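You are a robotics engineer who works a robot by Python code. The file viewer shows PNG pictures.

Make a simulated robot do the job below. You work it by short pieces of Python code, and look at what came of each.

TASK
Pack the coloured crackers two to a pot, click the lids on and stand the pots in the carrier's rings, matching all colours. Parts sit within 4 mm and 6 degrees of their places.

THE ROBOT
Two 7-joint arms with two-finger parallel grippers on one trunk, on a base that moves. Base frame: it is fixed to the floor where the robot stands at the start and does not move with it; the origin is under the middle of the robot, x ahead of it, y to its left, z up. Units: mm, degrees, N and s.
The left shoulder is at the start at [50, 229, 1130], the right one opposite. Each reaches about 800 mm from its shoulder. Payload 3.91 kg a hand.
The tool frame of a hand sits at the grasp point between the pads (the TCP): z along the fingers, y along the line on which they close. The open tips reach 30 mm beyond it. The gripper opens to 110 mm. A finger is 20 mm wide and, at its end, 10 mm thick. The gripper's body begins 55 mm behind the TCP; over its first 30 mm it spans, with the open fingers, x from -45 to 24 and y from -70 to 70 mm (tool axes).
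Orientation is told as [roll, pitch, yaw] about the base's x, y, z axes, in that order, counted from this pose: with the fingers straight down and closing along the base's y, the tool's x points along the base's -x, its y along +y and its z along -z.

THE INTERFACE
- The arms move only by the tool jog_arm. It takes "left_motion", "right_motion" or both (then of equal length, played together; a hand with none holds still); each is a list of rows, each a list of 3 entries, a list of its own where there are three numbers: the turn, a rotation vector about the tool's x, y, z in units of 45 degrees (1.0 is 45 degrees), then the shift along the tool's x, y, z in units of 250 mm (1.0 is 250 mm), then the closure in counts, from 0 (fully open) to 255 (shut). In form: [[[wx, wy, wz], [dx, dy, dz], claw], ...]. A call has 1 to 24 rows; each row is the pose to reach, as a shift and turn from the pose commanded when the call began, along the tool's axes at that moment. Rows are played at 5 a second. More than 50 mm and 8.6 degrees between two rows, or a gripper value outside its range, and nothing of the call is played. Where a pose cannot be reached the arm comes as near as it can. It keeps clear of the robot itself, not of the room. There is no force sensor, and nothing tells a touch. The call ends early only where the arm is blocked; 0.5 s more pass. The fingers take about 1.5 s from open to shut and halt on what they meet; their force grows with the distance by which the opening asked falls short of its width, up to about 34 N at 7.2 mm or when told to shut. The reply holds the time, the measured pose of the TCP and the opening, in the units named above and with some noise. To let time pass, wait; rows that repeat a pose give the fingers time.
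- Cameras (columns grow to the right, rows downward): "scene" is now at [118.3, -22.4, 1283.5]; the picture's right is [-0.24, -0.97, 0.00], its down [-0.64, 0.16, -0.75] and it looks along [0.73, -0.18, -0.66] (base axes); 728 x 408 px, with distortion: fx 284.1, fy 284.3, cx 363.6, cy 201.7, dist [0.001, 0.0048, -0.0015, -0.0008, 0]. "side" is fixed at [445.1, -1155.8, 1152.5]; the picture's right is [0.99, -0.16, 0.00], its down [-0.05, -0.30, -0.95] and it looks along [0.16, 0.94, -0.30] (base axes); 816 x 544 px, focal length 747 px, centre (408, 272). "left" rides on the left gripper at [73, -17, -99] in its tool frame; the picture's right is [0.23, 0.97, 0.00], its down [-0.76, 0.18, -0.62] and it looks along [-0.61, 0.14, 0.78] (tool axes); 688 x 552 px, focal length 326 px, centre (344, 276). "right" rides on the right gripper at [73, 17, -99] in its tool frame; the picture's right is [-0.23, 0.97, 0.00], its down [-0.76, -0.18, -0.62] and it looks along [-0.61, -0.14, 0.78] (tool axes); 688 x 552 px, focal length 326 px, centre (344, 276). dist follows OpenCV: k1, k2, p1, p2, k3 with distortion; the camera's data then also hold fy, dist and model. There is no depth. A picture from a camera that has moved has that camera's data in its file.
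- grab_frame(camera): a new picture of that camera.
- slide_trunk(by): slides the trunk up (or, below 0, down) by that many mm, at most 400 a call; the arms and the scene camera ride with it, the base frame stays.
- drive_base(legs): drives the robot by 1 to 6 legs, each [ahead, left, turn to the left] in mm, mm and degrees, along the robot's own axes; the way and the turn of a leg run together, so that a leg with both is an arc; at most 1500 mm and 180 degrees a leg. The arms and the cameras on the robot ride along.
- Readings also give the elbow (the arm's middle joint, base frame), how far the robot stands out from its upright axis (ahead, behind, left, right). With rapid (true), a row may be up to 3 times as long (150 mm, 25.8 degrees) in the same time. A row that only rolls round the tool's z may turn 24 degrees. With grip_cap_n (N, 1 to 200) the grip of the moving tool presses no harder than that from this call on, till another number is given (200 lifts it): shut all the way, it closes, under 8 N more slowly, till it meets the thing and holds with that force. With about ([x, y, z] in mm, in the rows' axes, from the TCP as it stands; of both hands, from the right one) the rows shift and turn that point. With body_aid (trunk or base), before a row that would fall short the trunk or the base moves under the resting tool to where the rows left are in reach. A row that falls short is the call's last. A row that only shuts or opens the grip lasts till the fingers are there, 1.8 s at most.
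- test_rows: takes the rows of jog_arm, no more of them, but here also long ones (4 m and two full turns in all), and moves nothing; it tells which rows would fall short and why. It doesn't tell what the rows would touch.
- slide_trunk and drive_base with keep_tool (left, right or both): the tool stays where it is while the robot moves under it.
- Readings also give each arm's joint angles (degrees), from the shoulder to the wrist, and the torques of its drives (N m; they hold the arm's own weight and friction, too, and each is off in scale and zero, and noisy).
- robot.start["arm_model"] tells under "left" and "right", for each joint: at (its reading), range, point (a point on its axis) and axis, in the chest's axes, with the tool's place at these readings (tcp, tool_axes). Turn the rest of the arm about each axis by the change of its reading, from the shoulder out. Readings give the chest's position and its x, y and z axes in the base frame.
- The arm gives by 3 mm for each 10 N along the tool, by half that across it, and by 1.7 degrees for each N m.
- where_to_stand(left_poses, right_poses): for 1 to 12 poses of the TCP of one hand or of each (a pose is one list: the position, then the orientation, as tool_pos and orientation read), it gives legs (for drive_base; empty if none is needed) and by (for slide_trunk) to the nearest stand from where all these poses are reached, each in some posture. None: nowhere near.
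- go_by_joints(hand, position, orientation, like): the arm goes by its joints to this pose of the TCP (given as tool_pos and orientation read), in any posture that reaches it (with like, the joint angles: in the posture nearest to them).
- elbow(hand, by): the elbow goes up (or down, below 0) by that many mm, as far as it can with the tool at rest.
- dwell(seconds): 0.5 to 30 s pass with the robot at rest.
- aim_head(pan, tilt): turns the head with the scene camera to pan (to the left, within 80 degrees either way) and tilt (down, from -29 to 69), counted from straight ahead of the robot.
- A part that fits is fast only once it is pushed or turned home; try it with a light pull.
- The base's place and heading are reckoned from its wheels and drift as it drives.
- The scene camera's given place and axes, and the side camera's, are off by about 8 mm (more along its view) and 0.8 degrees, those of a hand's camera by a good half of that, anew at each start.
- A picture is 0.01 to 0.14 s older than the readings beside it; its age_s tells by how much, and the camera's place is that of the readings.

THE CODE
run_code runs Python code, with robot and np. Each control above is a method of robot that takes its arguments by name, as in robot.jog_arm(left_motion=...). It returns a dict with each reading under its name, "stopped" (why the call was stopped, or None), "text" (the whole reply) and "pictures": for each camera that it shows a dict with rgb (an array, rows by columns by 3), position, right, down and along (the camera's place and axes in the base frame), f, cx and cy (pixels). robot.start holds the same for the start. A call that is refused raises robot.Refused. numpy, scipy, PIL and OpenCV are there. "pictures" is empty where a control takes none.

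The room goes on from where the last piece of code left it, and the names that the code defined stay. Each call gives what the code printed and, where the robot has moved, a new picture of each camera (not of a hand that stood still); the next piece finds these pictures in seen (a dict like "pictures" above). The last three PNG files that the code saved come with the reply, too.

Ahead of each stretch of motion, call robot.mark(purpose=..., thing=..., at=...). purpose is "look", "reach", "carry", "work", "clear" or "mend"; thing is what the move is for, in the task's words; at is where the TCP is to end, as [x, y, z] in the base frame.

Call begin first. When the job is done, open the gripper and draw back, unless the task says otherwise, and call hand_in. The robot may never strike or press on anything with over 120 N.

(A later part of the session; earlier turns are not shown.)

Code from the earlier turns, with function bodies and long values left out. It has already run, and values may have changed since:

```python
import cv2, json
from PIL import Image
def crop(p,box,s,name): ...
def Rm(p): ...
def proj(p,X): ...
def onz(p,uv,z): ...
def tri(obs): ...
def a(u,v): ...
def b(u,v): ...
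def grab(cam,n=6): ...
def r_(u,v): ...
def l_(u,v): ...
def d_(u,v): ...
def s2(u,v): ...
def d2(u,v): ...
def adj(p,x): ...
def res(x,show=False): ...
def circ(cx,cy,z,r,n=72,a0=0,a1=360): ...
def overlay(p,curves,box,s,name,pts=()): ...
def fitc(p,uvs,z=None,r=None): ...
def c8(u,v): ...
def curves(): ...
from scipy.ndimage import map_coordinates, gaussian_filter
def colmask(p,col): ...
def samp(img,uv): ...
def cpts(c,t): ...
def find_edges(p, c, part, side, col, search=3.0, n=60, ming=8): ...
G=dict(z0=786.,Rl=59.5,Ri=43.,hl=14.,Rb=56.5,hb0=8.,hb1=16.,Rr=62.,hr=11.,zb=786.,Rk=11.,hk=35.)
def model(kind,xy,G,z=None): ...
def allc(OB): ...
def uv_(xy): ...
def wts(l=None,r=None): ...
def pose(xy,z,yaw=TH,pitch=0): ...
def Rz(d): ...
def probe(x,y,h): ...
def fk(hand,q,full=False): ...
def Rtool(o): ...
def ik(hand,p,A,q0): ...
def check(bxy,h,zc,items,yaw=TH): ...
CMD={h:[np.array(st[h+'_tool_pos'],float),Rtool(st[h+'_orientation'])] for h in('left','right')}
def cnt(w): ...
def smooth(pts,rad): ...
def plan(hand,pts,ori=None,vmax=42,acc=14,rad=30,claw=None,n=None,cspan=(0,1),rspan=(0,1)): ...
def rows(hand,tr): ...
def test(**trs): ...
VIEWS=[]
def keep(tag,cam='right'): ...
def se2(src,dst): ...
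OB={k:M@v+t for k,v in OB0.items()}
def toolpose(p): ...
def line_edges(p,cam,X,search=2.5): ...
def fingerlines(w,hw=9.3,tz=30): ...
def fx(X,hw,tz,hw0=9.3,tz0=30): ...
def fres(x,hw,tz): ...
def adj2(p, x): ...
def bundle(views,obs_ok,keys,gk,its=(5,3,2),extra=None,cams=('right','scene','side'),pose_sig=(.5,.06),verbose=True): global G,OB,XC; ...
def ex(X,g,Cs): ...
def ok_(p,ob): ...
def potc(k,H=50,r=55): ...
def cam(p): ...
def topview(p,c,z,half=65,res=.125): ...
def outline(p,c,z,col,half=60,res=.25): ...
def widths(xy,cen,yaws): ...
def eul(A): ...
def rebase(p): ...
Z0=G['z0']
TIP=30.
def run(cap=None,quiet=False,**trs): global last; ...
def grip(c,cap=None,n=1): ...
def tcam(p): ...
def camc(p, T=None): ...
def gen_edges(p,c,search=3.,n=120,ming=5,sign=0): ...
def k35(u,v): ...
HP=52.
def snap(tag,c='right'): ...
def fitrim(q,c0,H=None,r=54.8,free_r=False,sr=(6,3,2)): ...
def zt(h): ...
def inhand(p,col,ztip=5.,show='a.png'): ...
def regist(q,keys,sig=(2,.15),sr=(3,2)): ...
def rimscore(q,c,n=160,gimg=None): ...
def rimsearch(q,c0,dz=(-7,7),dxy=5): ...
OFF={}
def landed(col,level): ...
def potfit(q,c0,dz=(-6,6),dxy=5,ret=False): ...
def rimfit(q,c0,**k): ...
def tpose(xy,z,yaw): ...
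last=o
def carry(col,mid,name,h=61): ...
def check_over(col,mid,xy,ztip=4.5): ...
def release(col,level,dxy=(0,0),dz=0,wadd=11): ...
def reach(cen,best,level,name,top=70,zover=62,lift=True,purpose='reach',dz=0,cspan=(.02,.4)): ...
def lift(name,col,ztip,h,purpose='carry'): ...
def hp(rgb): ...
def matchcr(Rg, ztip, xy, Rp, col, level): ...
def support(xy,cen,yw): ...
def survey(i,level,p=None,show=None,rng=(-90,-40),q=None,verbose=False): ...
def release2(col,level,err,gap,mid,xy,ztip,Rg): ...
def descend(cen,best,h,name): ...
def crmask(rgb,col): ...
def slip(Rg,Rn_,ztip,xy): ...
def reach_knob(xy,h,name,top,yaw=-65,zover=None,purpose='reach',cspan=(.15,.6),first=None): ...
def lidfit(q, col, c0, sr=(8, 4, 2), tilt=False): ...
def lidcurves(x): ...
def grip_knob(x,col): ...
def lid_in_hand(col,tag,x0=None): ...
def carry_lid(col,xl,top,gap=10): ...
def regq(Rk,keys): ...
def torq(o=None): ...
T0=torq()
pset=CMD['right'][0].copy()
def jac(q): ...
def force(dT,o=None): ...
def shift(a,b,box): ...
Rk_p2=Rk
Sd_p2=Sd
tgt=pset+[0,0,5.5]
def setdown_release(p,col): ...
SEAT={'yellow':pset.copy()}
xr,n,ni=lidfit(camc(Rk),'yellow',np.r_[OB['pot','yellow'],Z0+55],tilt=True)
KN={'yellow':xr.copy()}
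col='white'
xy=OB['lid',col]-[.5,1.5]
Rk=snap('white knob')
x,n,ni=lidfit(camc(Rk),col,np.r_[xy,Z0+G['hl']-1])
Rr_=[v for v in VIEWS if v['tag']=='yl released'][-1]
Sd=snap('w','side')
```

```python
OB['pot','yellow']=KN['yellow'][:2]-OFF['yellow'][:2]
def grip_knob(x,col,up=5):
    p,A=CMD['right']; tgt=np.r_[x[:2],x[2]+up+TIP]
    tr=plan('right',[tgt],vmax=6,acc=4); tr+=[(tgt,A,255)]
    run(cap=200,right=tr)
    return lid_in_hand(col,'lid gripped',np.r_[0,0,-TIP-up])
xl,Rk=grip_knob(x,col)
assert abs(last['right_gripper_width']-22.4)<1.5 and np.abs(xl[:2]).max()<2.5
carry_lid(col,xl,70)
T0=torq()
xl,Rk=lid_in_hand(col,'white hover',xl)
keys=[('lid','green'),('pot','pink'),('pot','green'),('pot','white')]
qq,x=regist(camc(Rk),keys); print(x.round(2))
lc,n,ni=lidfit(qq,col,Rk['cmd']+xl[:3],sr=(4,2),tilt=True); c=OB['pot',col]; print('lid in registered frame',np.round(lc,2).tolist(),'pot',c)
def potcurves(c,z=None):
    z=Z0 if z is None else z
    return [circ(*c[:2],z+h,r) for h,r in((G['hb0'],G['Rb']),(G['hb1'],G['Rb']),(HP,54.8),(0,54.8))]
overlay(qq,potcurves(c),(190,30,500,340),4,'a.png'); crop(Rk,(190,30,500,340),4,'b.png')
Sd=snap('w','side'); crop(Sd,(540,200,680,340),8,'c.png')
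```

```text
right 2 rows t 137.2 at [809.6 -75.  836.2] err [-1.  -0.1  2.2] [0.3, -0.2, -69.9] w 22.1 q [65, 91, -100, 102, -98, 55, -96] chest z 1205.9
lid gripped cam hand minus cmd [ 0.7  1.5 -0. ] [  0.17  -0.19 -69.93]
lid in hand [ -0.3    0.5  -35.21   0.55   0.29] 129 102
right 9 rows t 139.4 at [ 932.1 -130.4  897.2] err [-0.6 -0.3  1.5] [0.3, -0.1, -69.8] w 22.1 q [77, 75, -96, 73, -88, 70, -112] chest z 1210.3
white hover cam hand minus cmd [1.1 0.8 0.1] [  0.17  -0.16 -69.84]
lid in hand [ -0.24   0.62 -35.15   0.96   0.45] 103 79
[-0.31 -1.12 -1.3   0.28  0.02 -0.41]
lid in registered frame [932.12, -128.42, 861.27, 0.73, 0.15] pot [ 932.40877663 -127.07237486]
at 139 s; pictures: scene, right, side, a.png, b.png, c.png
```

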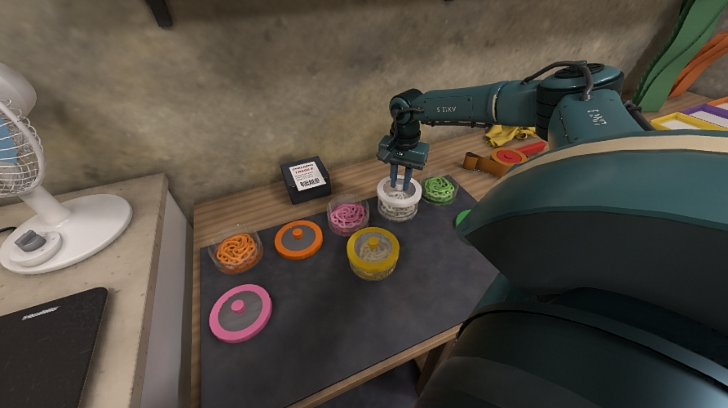

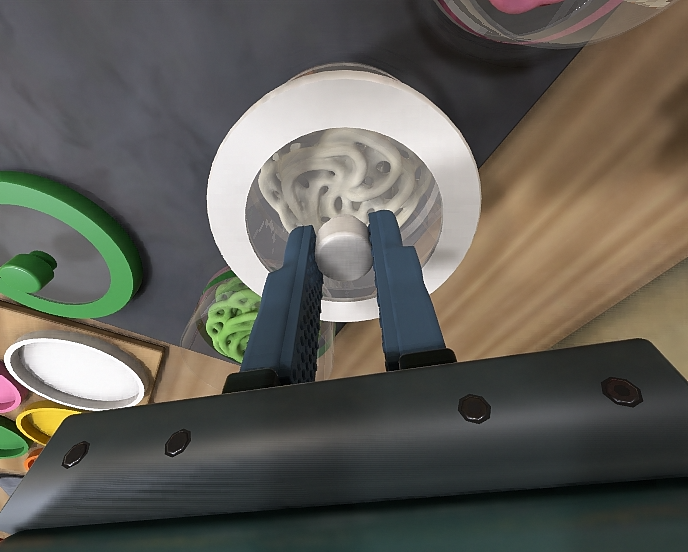

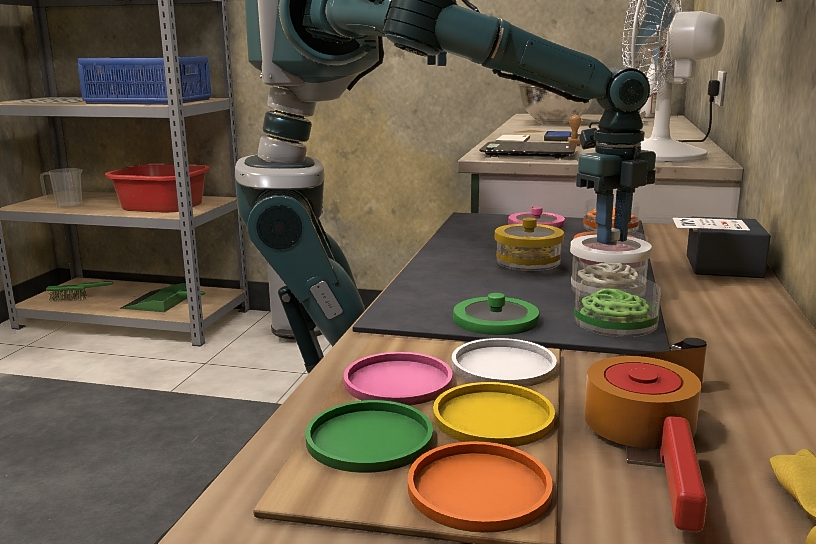

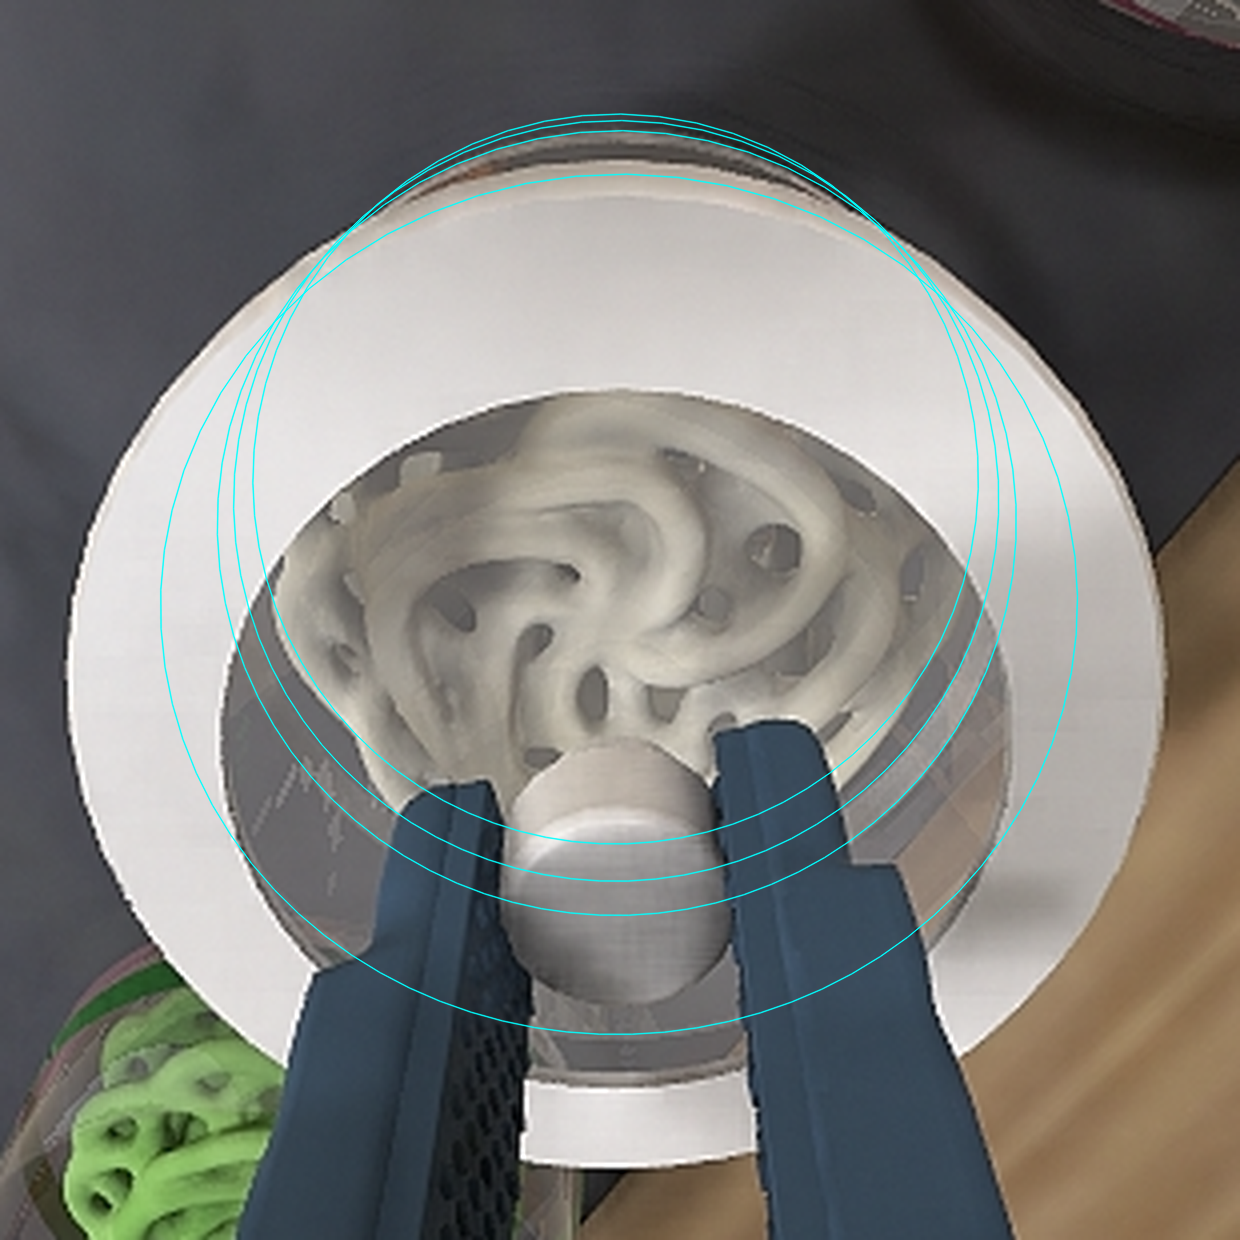

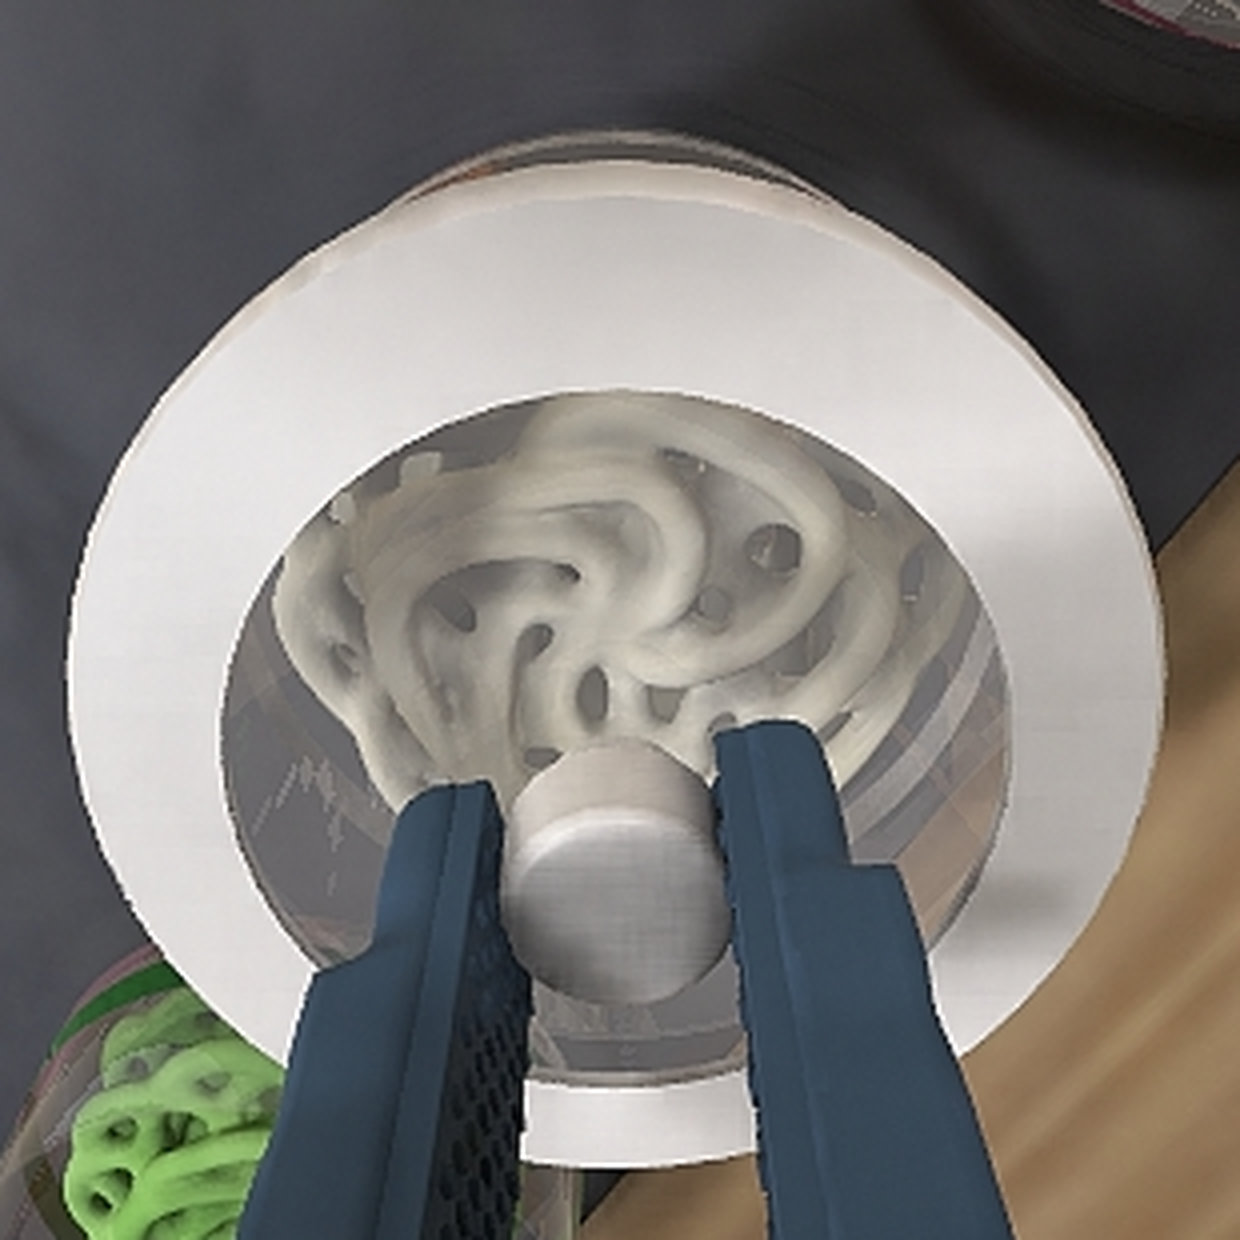

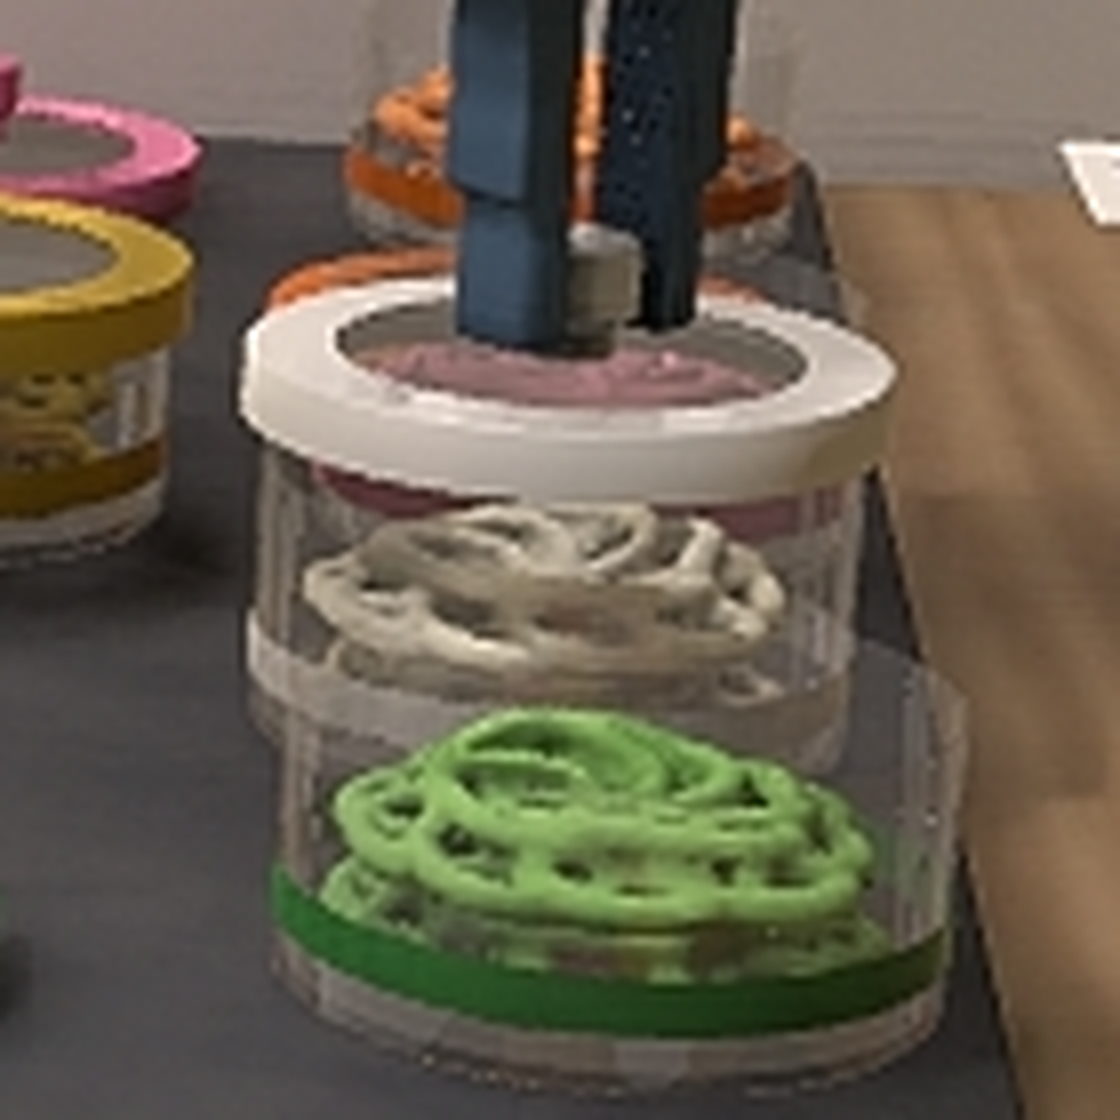

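```python
def pot_under_lid(Rk,xl,col,dxy=4,show=None):
    # pot's place in the tool-riding frame, from the band's arcs that the lid and fingers leave in sight
    q=tcam(Rk); zb=Z0+OFF[col][2]-Rk['cmd'][2]
    f=gaussian_filter(q['rgb'].astype(float),(.5,.5,0)); H,W=f.shape[:2]
    m=np.ones((H,W),np.uint8); cvs=lidcurves(xl)
    hull=cv2.convexHull(np.vstack([proj(q,cvs[0]),proj(q,cvs[1])]).astype(np.float32)).round().astype(np.int32)
    cv2.fillPoly(m,[hull],0); cv2.fillPoly(m,[proj(q,cvs[2]).round().astype(np.int32)],1)
    cv2.fillPoly(m,[np.array([(220,400),(245,310),(265,270),(284,222),(318,222),(325,210),(365,205),(400,205),(418,243),(460,370),(688,330),(688,552),(0,552),(0,415)])],0)
    m=cv2.erode(m,np.ones((3,3),np.uint8),iterations=2).astype(float)
    t=np.linspace(0,2*np.pi,240,endpoint=False); S=[]
    for h in(G['hb0'],G['hb1']):
        c=(xl[0],xl[1],zb+h,G['Rb']); X=cpts(c,t); uv=proj(q,X); tg=proj(q,cpts(c,t+.01))-uv; tg/=np.linalg.norm(tg,axis=1)[:,None]; nr=np.stack([tg[:,1],-tg[:,0]],1)
        ref=X+[0,0,1 if h==G['hb0'] else -1]; nr*=np.sign(((proj(q,ref)-uv)*nr).sum(1))[:,None]   # towards the band
        S.append((X,nr))
    hue={'white':(1,1,1),'green':(-.6,1,-.4),'pink':(1,-.6,.2),'orange':(1,.1,-.7),'yellow':(.7,.5,-.8)}[col]; hue=np.array(hue)/np.linalg.norm(hue); g=f@hue
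    ax=np.arange(-dxy,dxy+.01,.2); Ds=np.stack(np.meshgrid(ax,ax,[-1,0,1],indexing='ij'),-1).reshape(-1,3); tot=0
    for X,nr in S:
        uv=proj(q,(X[None]+Ds[:,None]).reshape(-1,3)).reshape(len(Ds),-1,2)
        tot=tot+(np.clip(samp(g,uv+.9*nr)-samp(g,uv-.9*nr),-8,10)*(samp(m,uv)>.9)).sum(1)
    w=np.clip(tot-.95*tot.max(),0,None); d=(Ds*w[:,None]).sum(0)/w.sum(); far=np.linalg.norm((Ds-d)[:,:2],axis=1)>1.5
    print('pot minus lid',d.round(2),'score',tot.max().round(),'second',tot[far].max().round())
    if show: overlay(q,potcurves(xl[:2]+d[:2],zb+d[2]),(190,30,500,340),4,show)
    return d
d=pot_under_lid(Rk,xl,'white',show='a.png')
Ry=[v for v in VIEWS if v['tag']=='yl hover'][-1]
pot_under_lid(Ry,np.array([.03,-.23,-31.7,.6,0]),'yellow',show='b.png')
```

```text
pot minus lid [-0.14  0.59  0.28] score 1192.0 second 694.0
pot minus lid [ 0.44  0.91 -1.  ] score 1244.0 second 688.0
at 139 s; pictures: a.png, b.png
```

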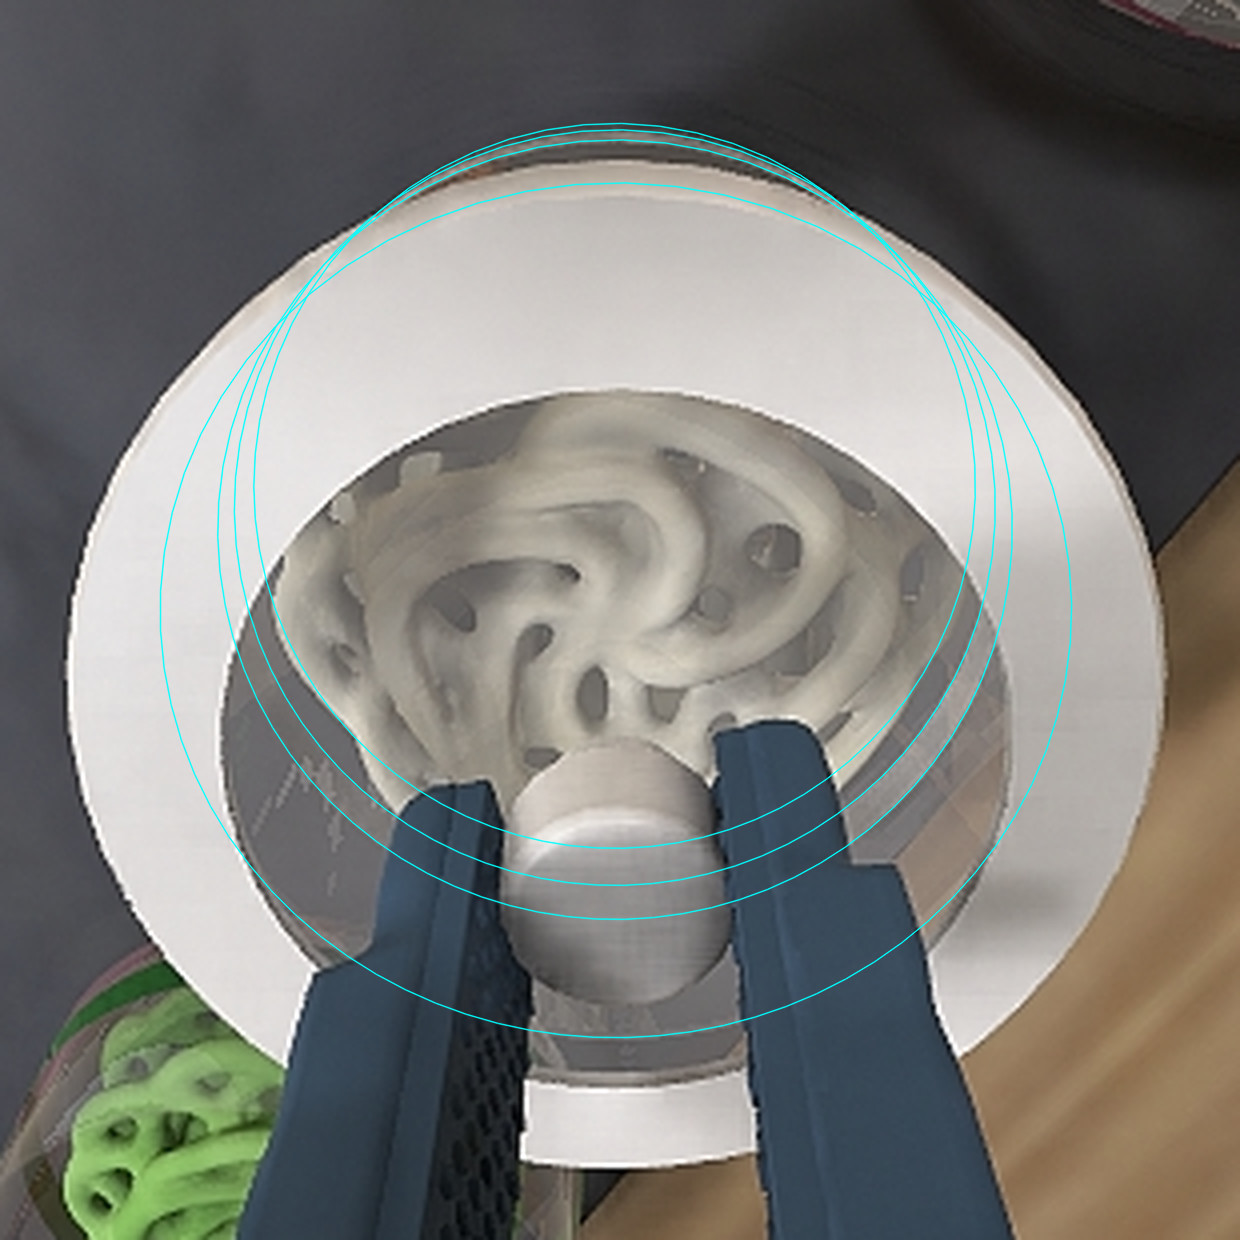

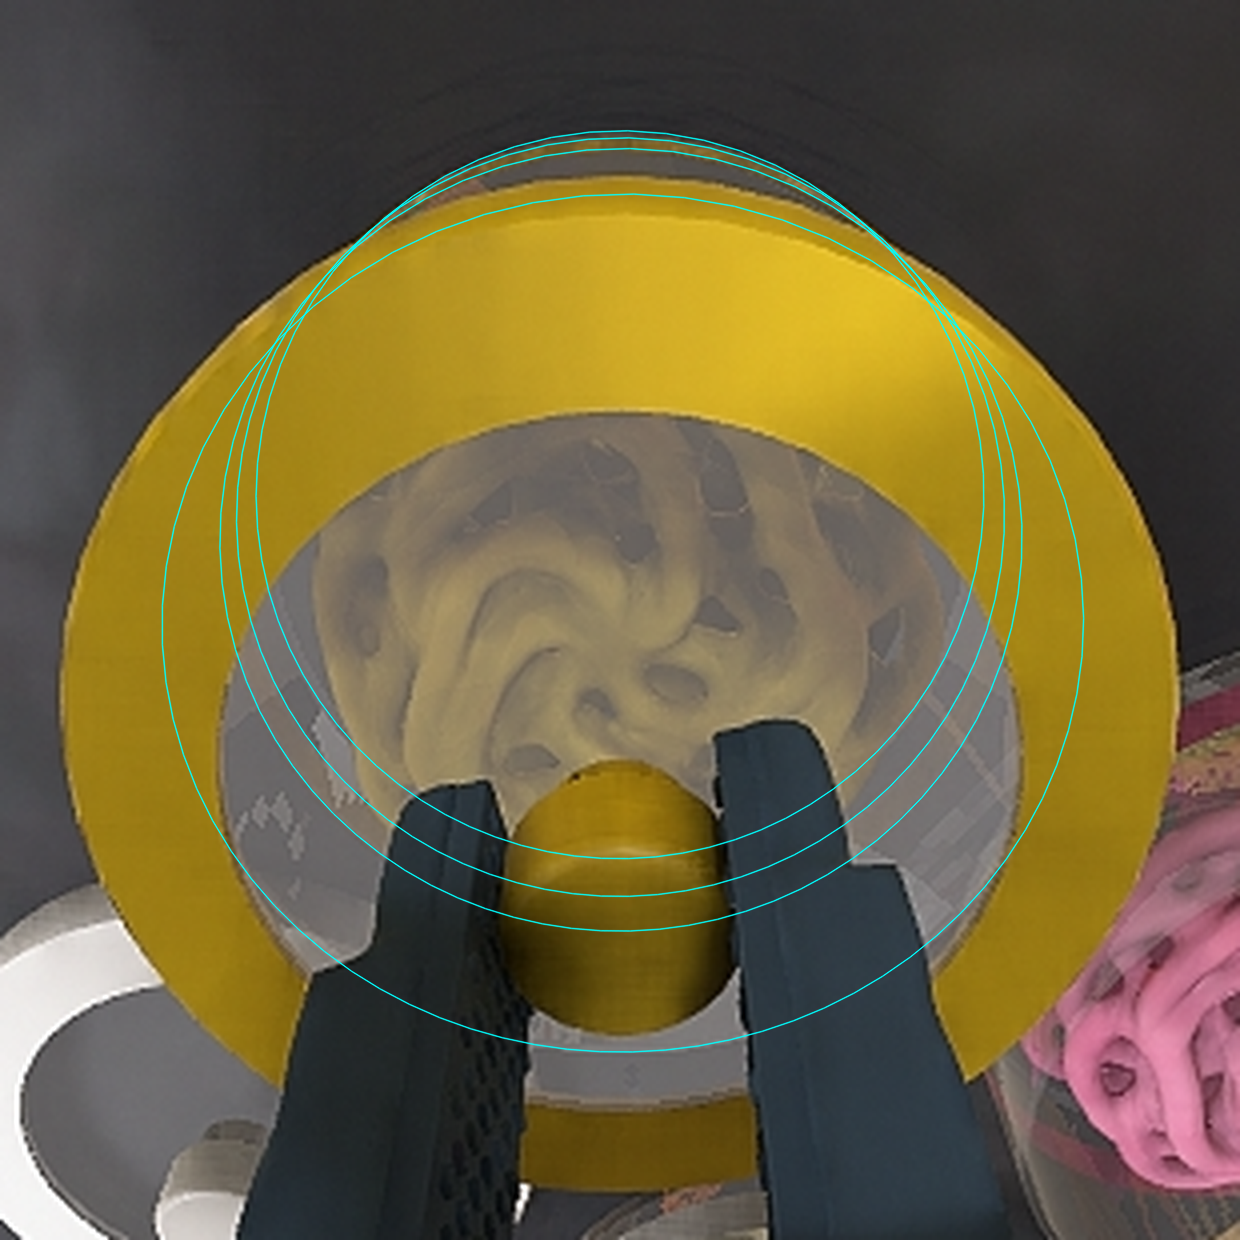

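```python
def set_lid(col,xl,d):
    p=CMD['right'][0].copy(); seat=np.r_[p[:2]+d[:2],Z0+55.06+OFF[col][2]-xl[2]]; SEAT[col]=seat
    e0=last['right_tool_pos'][2]-p[2]
    robot.mark(purpose='carry',thing=col+' lid',at=seat.tolist())
    o=run(right=plan('right',[np.r_[seat[:2],p[2]-5],seat-[0,0,.6]],vmax=6,acc=3,rad=3))
    give=o['right_tool_pos'][2]-CMD['right'][0][2]-e0; print('give',round(give,1),force(torq()-T0)[1].round(1))
    Rk=snap(col+' set'); x2,n,ni=lidfit(tcam(Rk),col,xl[:3],sr=(4,2),tilt=True); print('lid in hand',x2.round(2))
    return give,x2
def press_pull(col,over=13):
    seat=SEAT[col]
    robot.mark(purpose='work',thing=col+' lid',at=seat.tolist())
    o=run(right=plan('right',[seat-[0,0,over]],vmax=3.5,acc=3)); print('force',force(torq()-T0))
    Ra=snap(col+' press'); Sa=snap('p','side')
    x2,n,ni=lidfit(tcam(Ra),col,xl[:3],sr=(4,2),tilt=True); print('lid in hand',x2.round(2))
    SEAT[col]=seat=seat-[0,0,max(0,x2[2]-xl[2])]
    o=run(right=plan('right',[seat+[0,0,4.5]],vmax=6,acc=5)); print('force',force(torq()-T0))
    Rb=snap(col+' pull'); Sb=snap('p','side')
    print('cracker shift in hand picture',shift(Ra,Rb,(290,145,395,195)))
    u,v=proj(cam(Sb),np.r_[OB['pot',col],Z0+35][None])[0]; box=(int(u-55),int(v-55),int(u+55),int(v+45))
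    Image.fromarray(np.hstack([np.array(crop(s,box,6,'c.png')) for s in(Sa,Sb)])).save('c.png')
    Image.fromarray(np.hstack([np.array(crop(s,(190,50,500,340),2.2,'b.png')) for s in(Ra,Rb)])).save('b.png')
    return x2
give,x2=set_lid(col,xl,d*.8)
assert give<4.5 and np.abs(x2-xl)[2:].max()<1.5
x2=press_pull(col)
```

```text
right 5 rows t 140.7 at [ 932.4 -128.8  879.1] err [-0.2  0.8  4.3] [0.3, -0.3, -69.9] w 22.1 q [74, 74, -97, 71, -87, 68, -113] chest z 1210.4
give 2.8 3.7
white set cam hand minus cmd [3.1 2.3 2.9] [  0.3   -0.34 -69.83]
lid in hand [ -0.05   0.58 -35.13   0.52   0.21]
right 4 rows t 141.6 at [ 933.3 -128.2  877.7] err [ 0.7  1.4 15.3] [0.3, -0.4, -70.0] w 22.1 q [74, 73, -97, 70, -87, 67, -113] chest z 1209.3
force (array([-3.80557945, -0.66251141, 25.59601232]), np.float64(22.714586207245553))
white press cam hand minus cmd [ 1.   2.2 14.1] [  0.34  -0.44 -69.97]
lid in hand [ -0.07   0.53 -35.02   0.65   0.27]
right 4 rows t 142.8 at [ 932.5 -128.5  882.2] err [-0.1  1.1  2.4] [0.2, -0.1, -69.8] w 22.1 q [74, 74, -96, 72, -87, 68, -112] chest z 1209.4
force (array([-1.6291411 ,  0.4021506 ,  0.39771307]), np.float64(-0.9184522035688005))
white pull cam hand minus cmd [1.1 3.1 1.9] [  0.19  -0.18 -69.86]
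cracker shift in hand picture (array([ 0.01, -0.05]), 0.999)
at 143 s; pictures: scene, right, side, c.png, b.png
```

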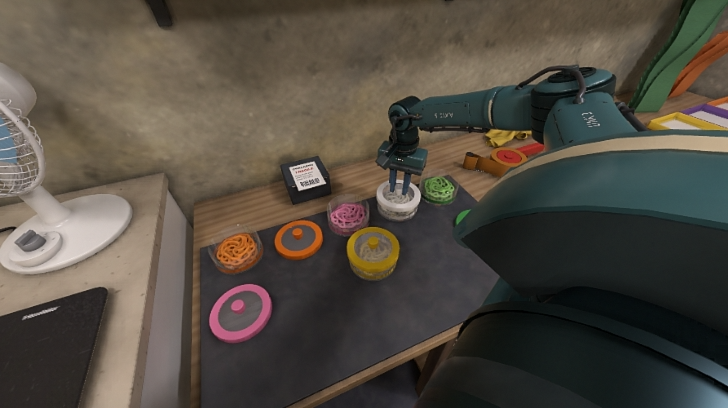

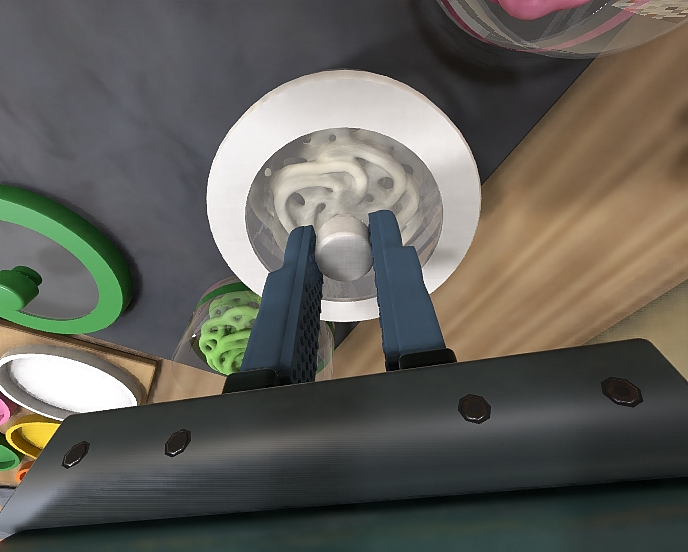

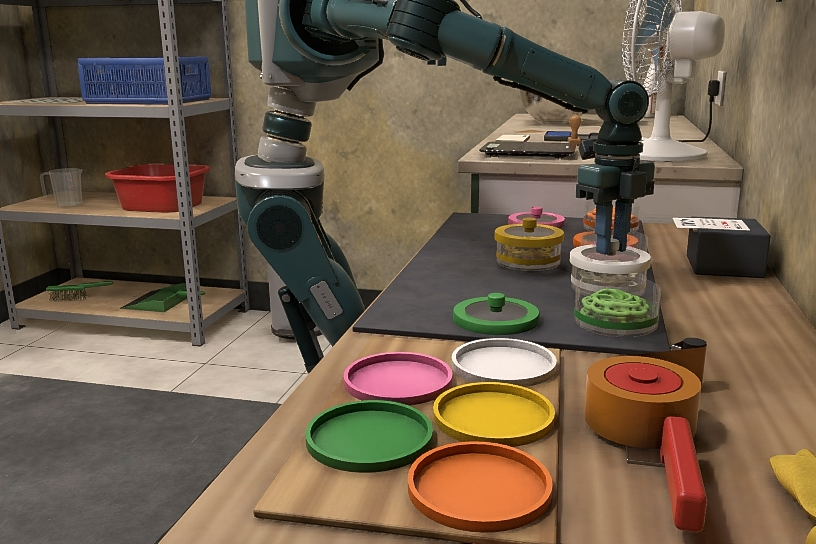

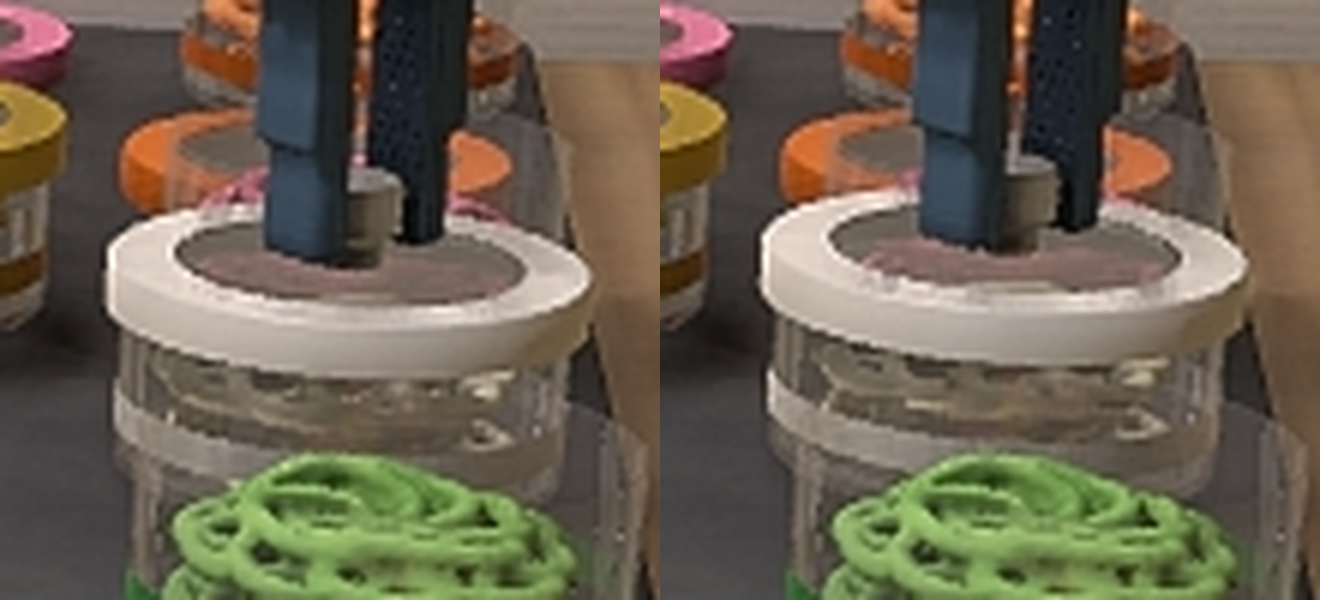

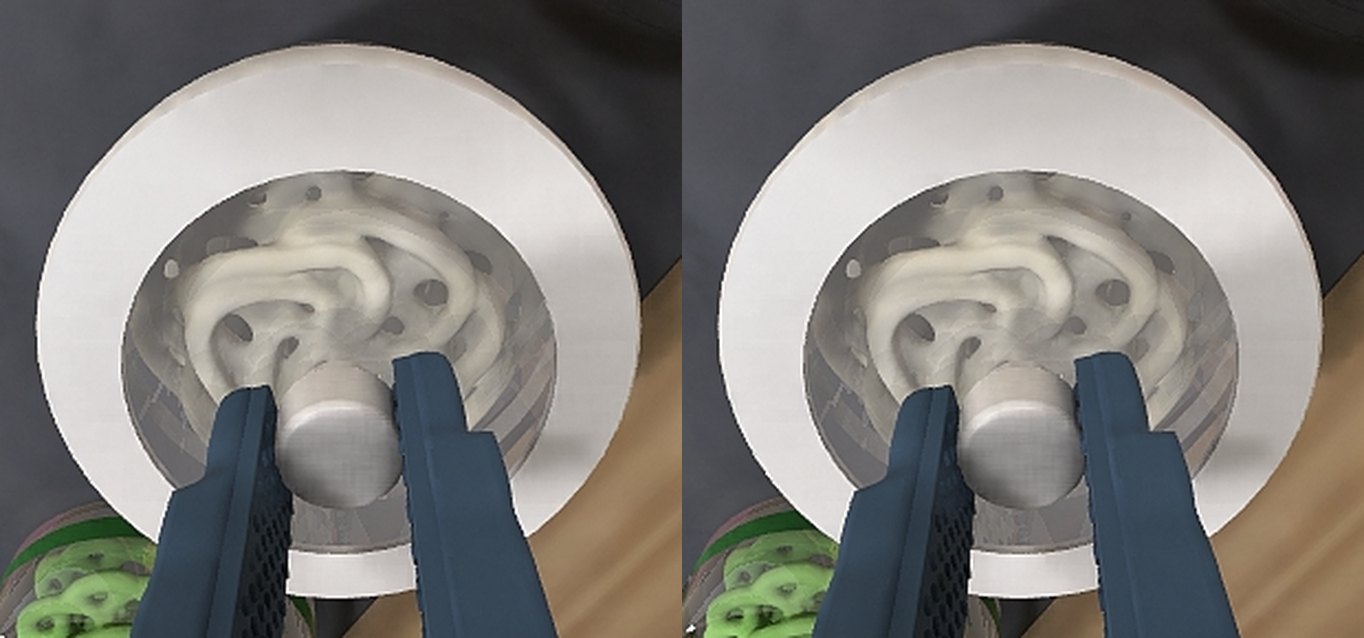

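```python
def release_and_note(col):
    setdown_release(SEAT[col]-[0,0,.2],col)
    Rk=snap(col+' released'); xr,n,ni=lidfit(camc(Rk),col,np.r_[SEAT[col][:2],Z0+54],tilt=True); print('released lid (cmd frame)',np.round(xr,2).tolist(),'h',round(xr[2]-Z0,1),'from TCP',(xr[:2]-SEAT[col][:2]).round(1))
    KN[col]=xr.copy(); OB['pot',col]=xr[:2]-OFF[col][:2]
def goto_lid(col,top=88,yaw=-70,**k):
    xy=OB['lid',col]-[.7,2.5]
    reach_knob(xy,19,col+' lid',top,yaw=yaw,**k)
    Rk=snap(col+' knob'); x,n,ni=lidfit(camc(Rk),col,np.r_[xy,Z0+G['hl']-1]); print(np.round(x,2).tolist(),n,ni,'d',(x[:2]-xy).round(2),x[2]-Z0)
    overlay(camc(Rk),lidcurves(x),(170,30,520,380),2,'a.png'); return x,n,ni
release_and_note('white')
col='green'; x,n,ni=goto_lid(col,zover=50)
```

```text
right 3 rows t 143.7 at [ 932.4 -128.7  878.9] err [-0.2  0.9  3.8] [0.3, -0.2, -70.0] w 42.4 q [74, 74, -96, 71, -87, 68, -112] chest z 1209.6
white released cam hand minus cmd [2.6 2.7 2. ] [  0.19  -0.14 -69.84]
released lid (cmd frame) [932.34, -128.83, 840.52, 0.74, 0.52] h 53.9 from TCP [-0.3  0.8]
right 10 rows t 146.1 at [ 732.5 -214.9  835.1] err [ 1.   0.5 -0.5] [0.2, -0.3, -69.9] w 42.4 q [67, 100, -109, 83, -79, 50, -131] chest z 1207.6
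green knob cam hand minus cmd [ 1.2  2.9 -0.1] [  0.2   -0.16 -69.8 ]
[731.21, -216.5, 800.74, 0.01, 0.0] 140 110 d [-0.28 -1.14] 14.108719042412872
at 146 s; pictures: scene, right, side, a.png
```

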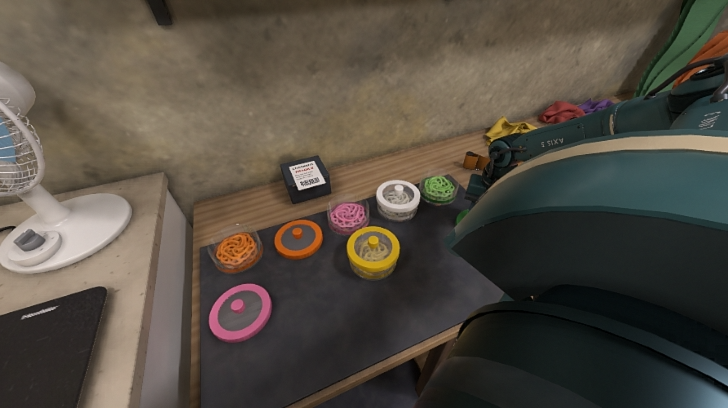

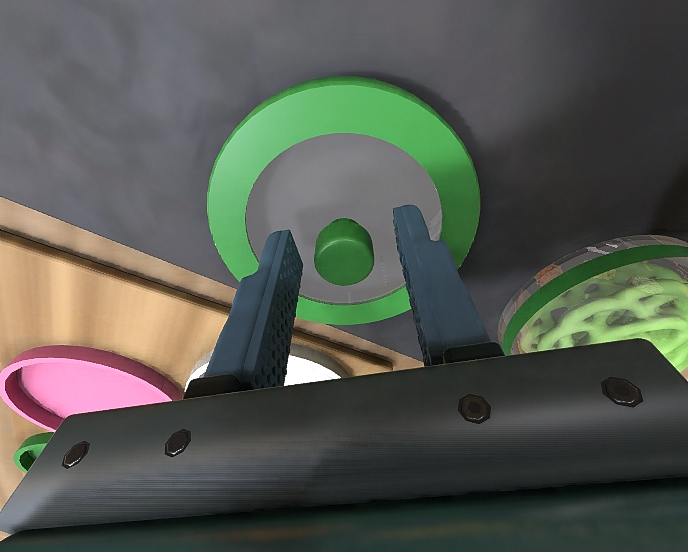

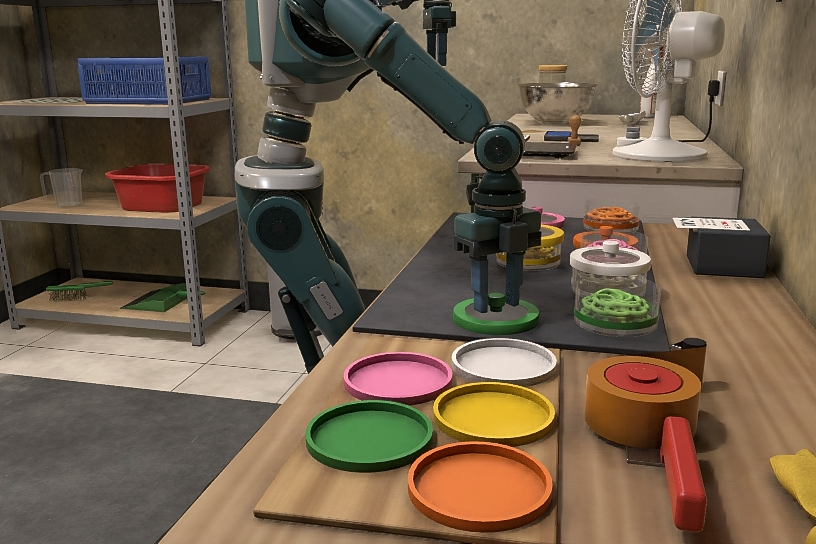

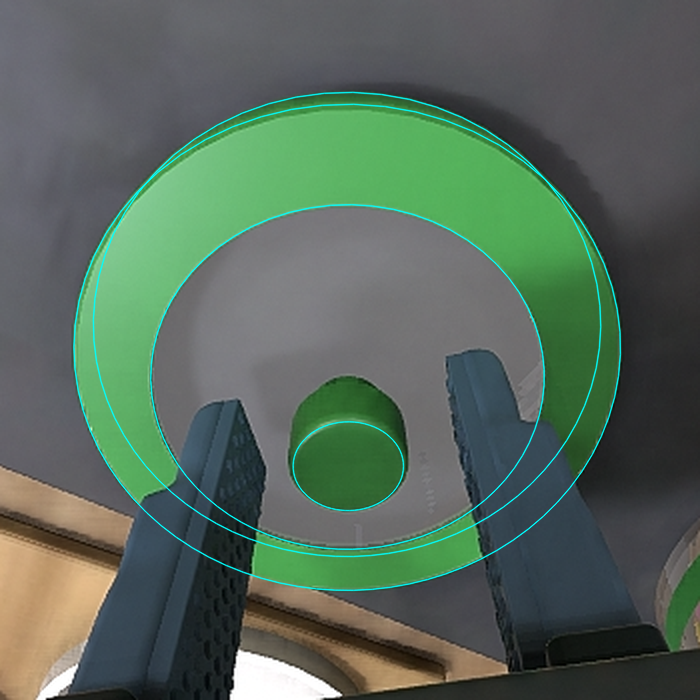

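```python
def take_and_hover(col,x,top):
    global T0
    p=CMD['right'][0]; x=x.copy(); x[:2]=p[:2]+.6*(x[:2]-p[:2])
    xl,Rk=grip_knob(x,col)
    assert abs(last['right_gripper_width']-22.4)<1.5 and np.abs(xl[:2]).max()<2.5
    carry_lid(col,xl,top); T0=torq()
    xl,Rk=lid_in_hand(col,col+' hover',xl)
    d=pot_under_lid(Rk,xl,col,show='a.png')
    Sd=snap('w','side'); u,v=proj(cam(Sd),np.r_[OB['pot',col],Z0+45][None])[0]; crop(Sd,(int(u-55),int(v-55),int(u+55),int(v+50)),8,'c.png')
    return xl,Rk,d
xl,Rk,d=take_and_hover('green',x,70)
```

```text
right 2 rows t 147.0 at [ 733.  -215.3  836.9] err [1.7 0.7 1.2] [0.3, -0.3, -69.9] w 22.4 q [68, 100, -108, 83, -79, 50, -131] chest z 1207.6
lid gripped cam hand minus cmd [2.2 2.6 0.2] [  0.27  -0.2  -69.91]
lid in hand [ -0.06   0.13 -36.15   0.68   0.45] 141 117
right 10 rows t 149.4 at [ 886.9 -257.5  898.8] err [0.9 1.6 2.4] [0.2, -0.2, -69.9] w 22.4 q [73, 76, -95, 47, -78, 71, -140] chest z 1210.9
green hover cam hand minus cmd [1.8 4.3 2. ] [  0.28  -0.18 -69.86]
lid in hand [-2.000e-02  1.200e-01 -3.667e+01  9.000e-01  1.800e-01] 141 86
pot minus lid [-0.66 -1.22  0.34] score 215.0 second 171.0
at 149 s; pictures: scene, right, side, a.png, c.png
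```

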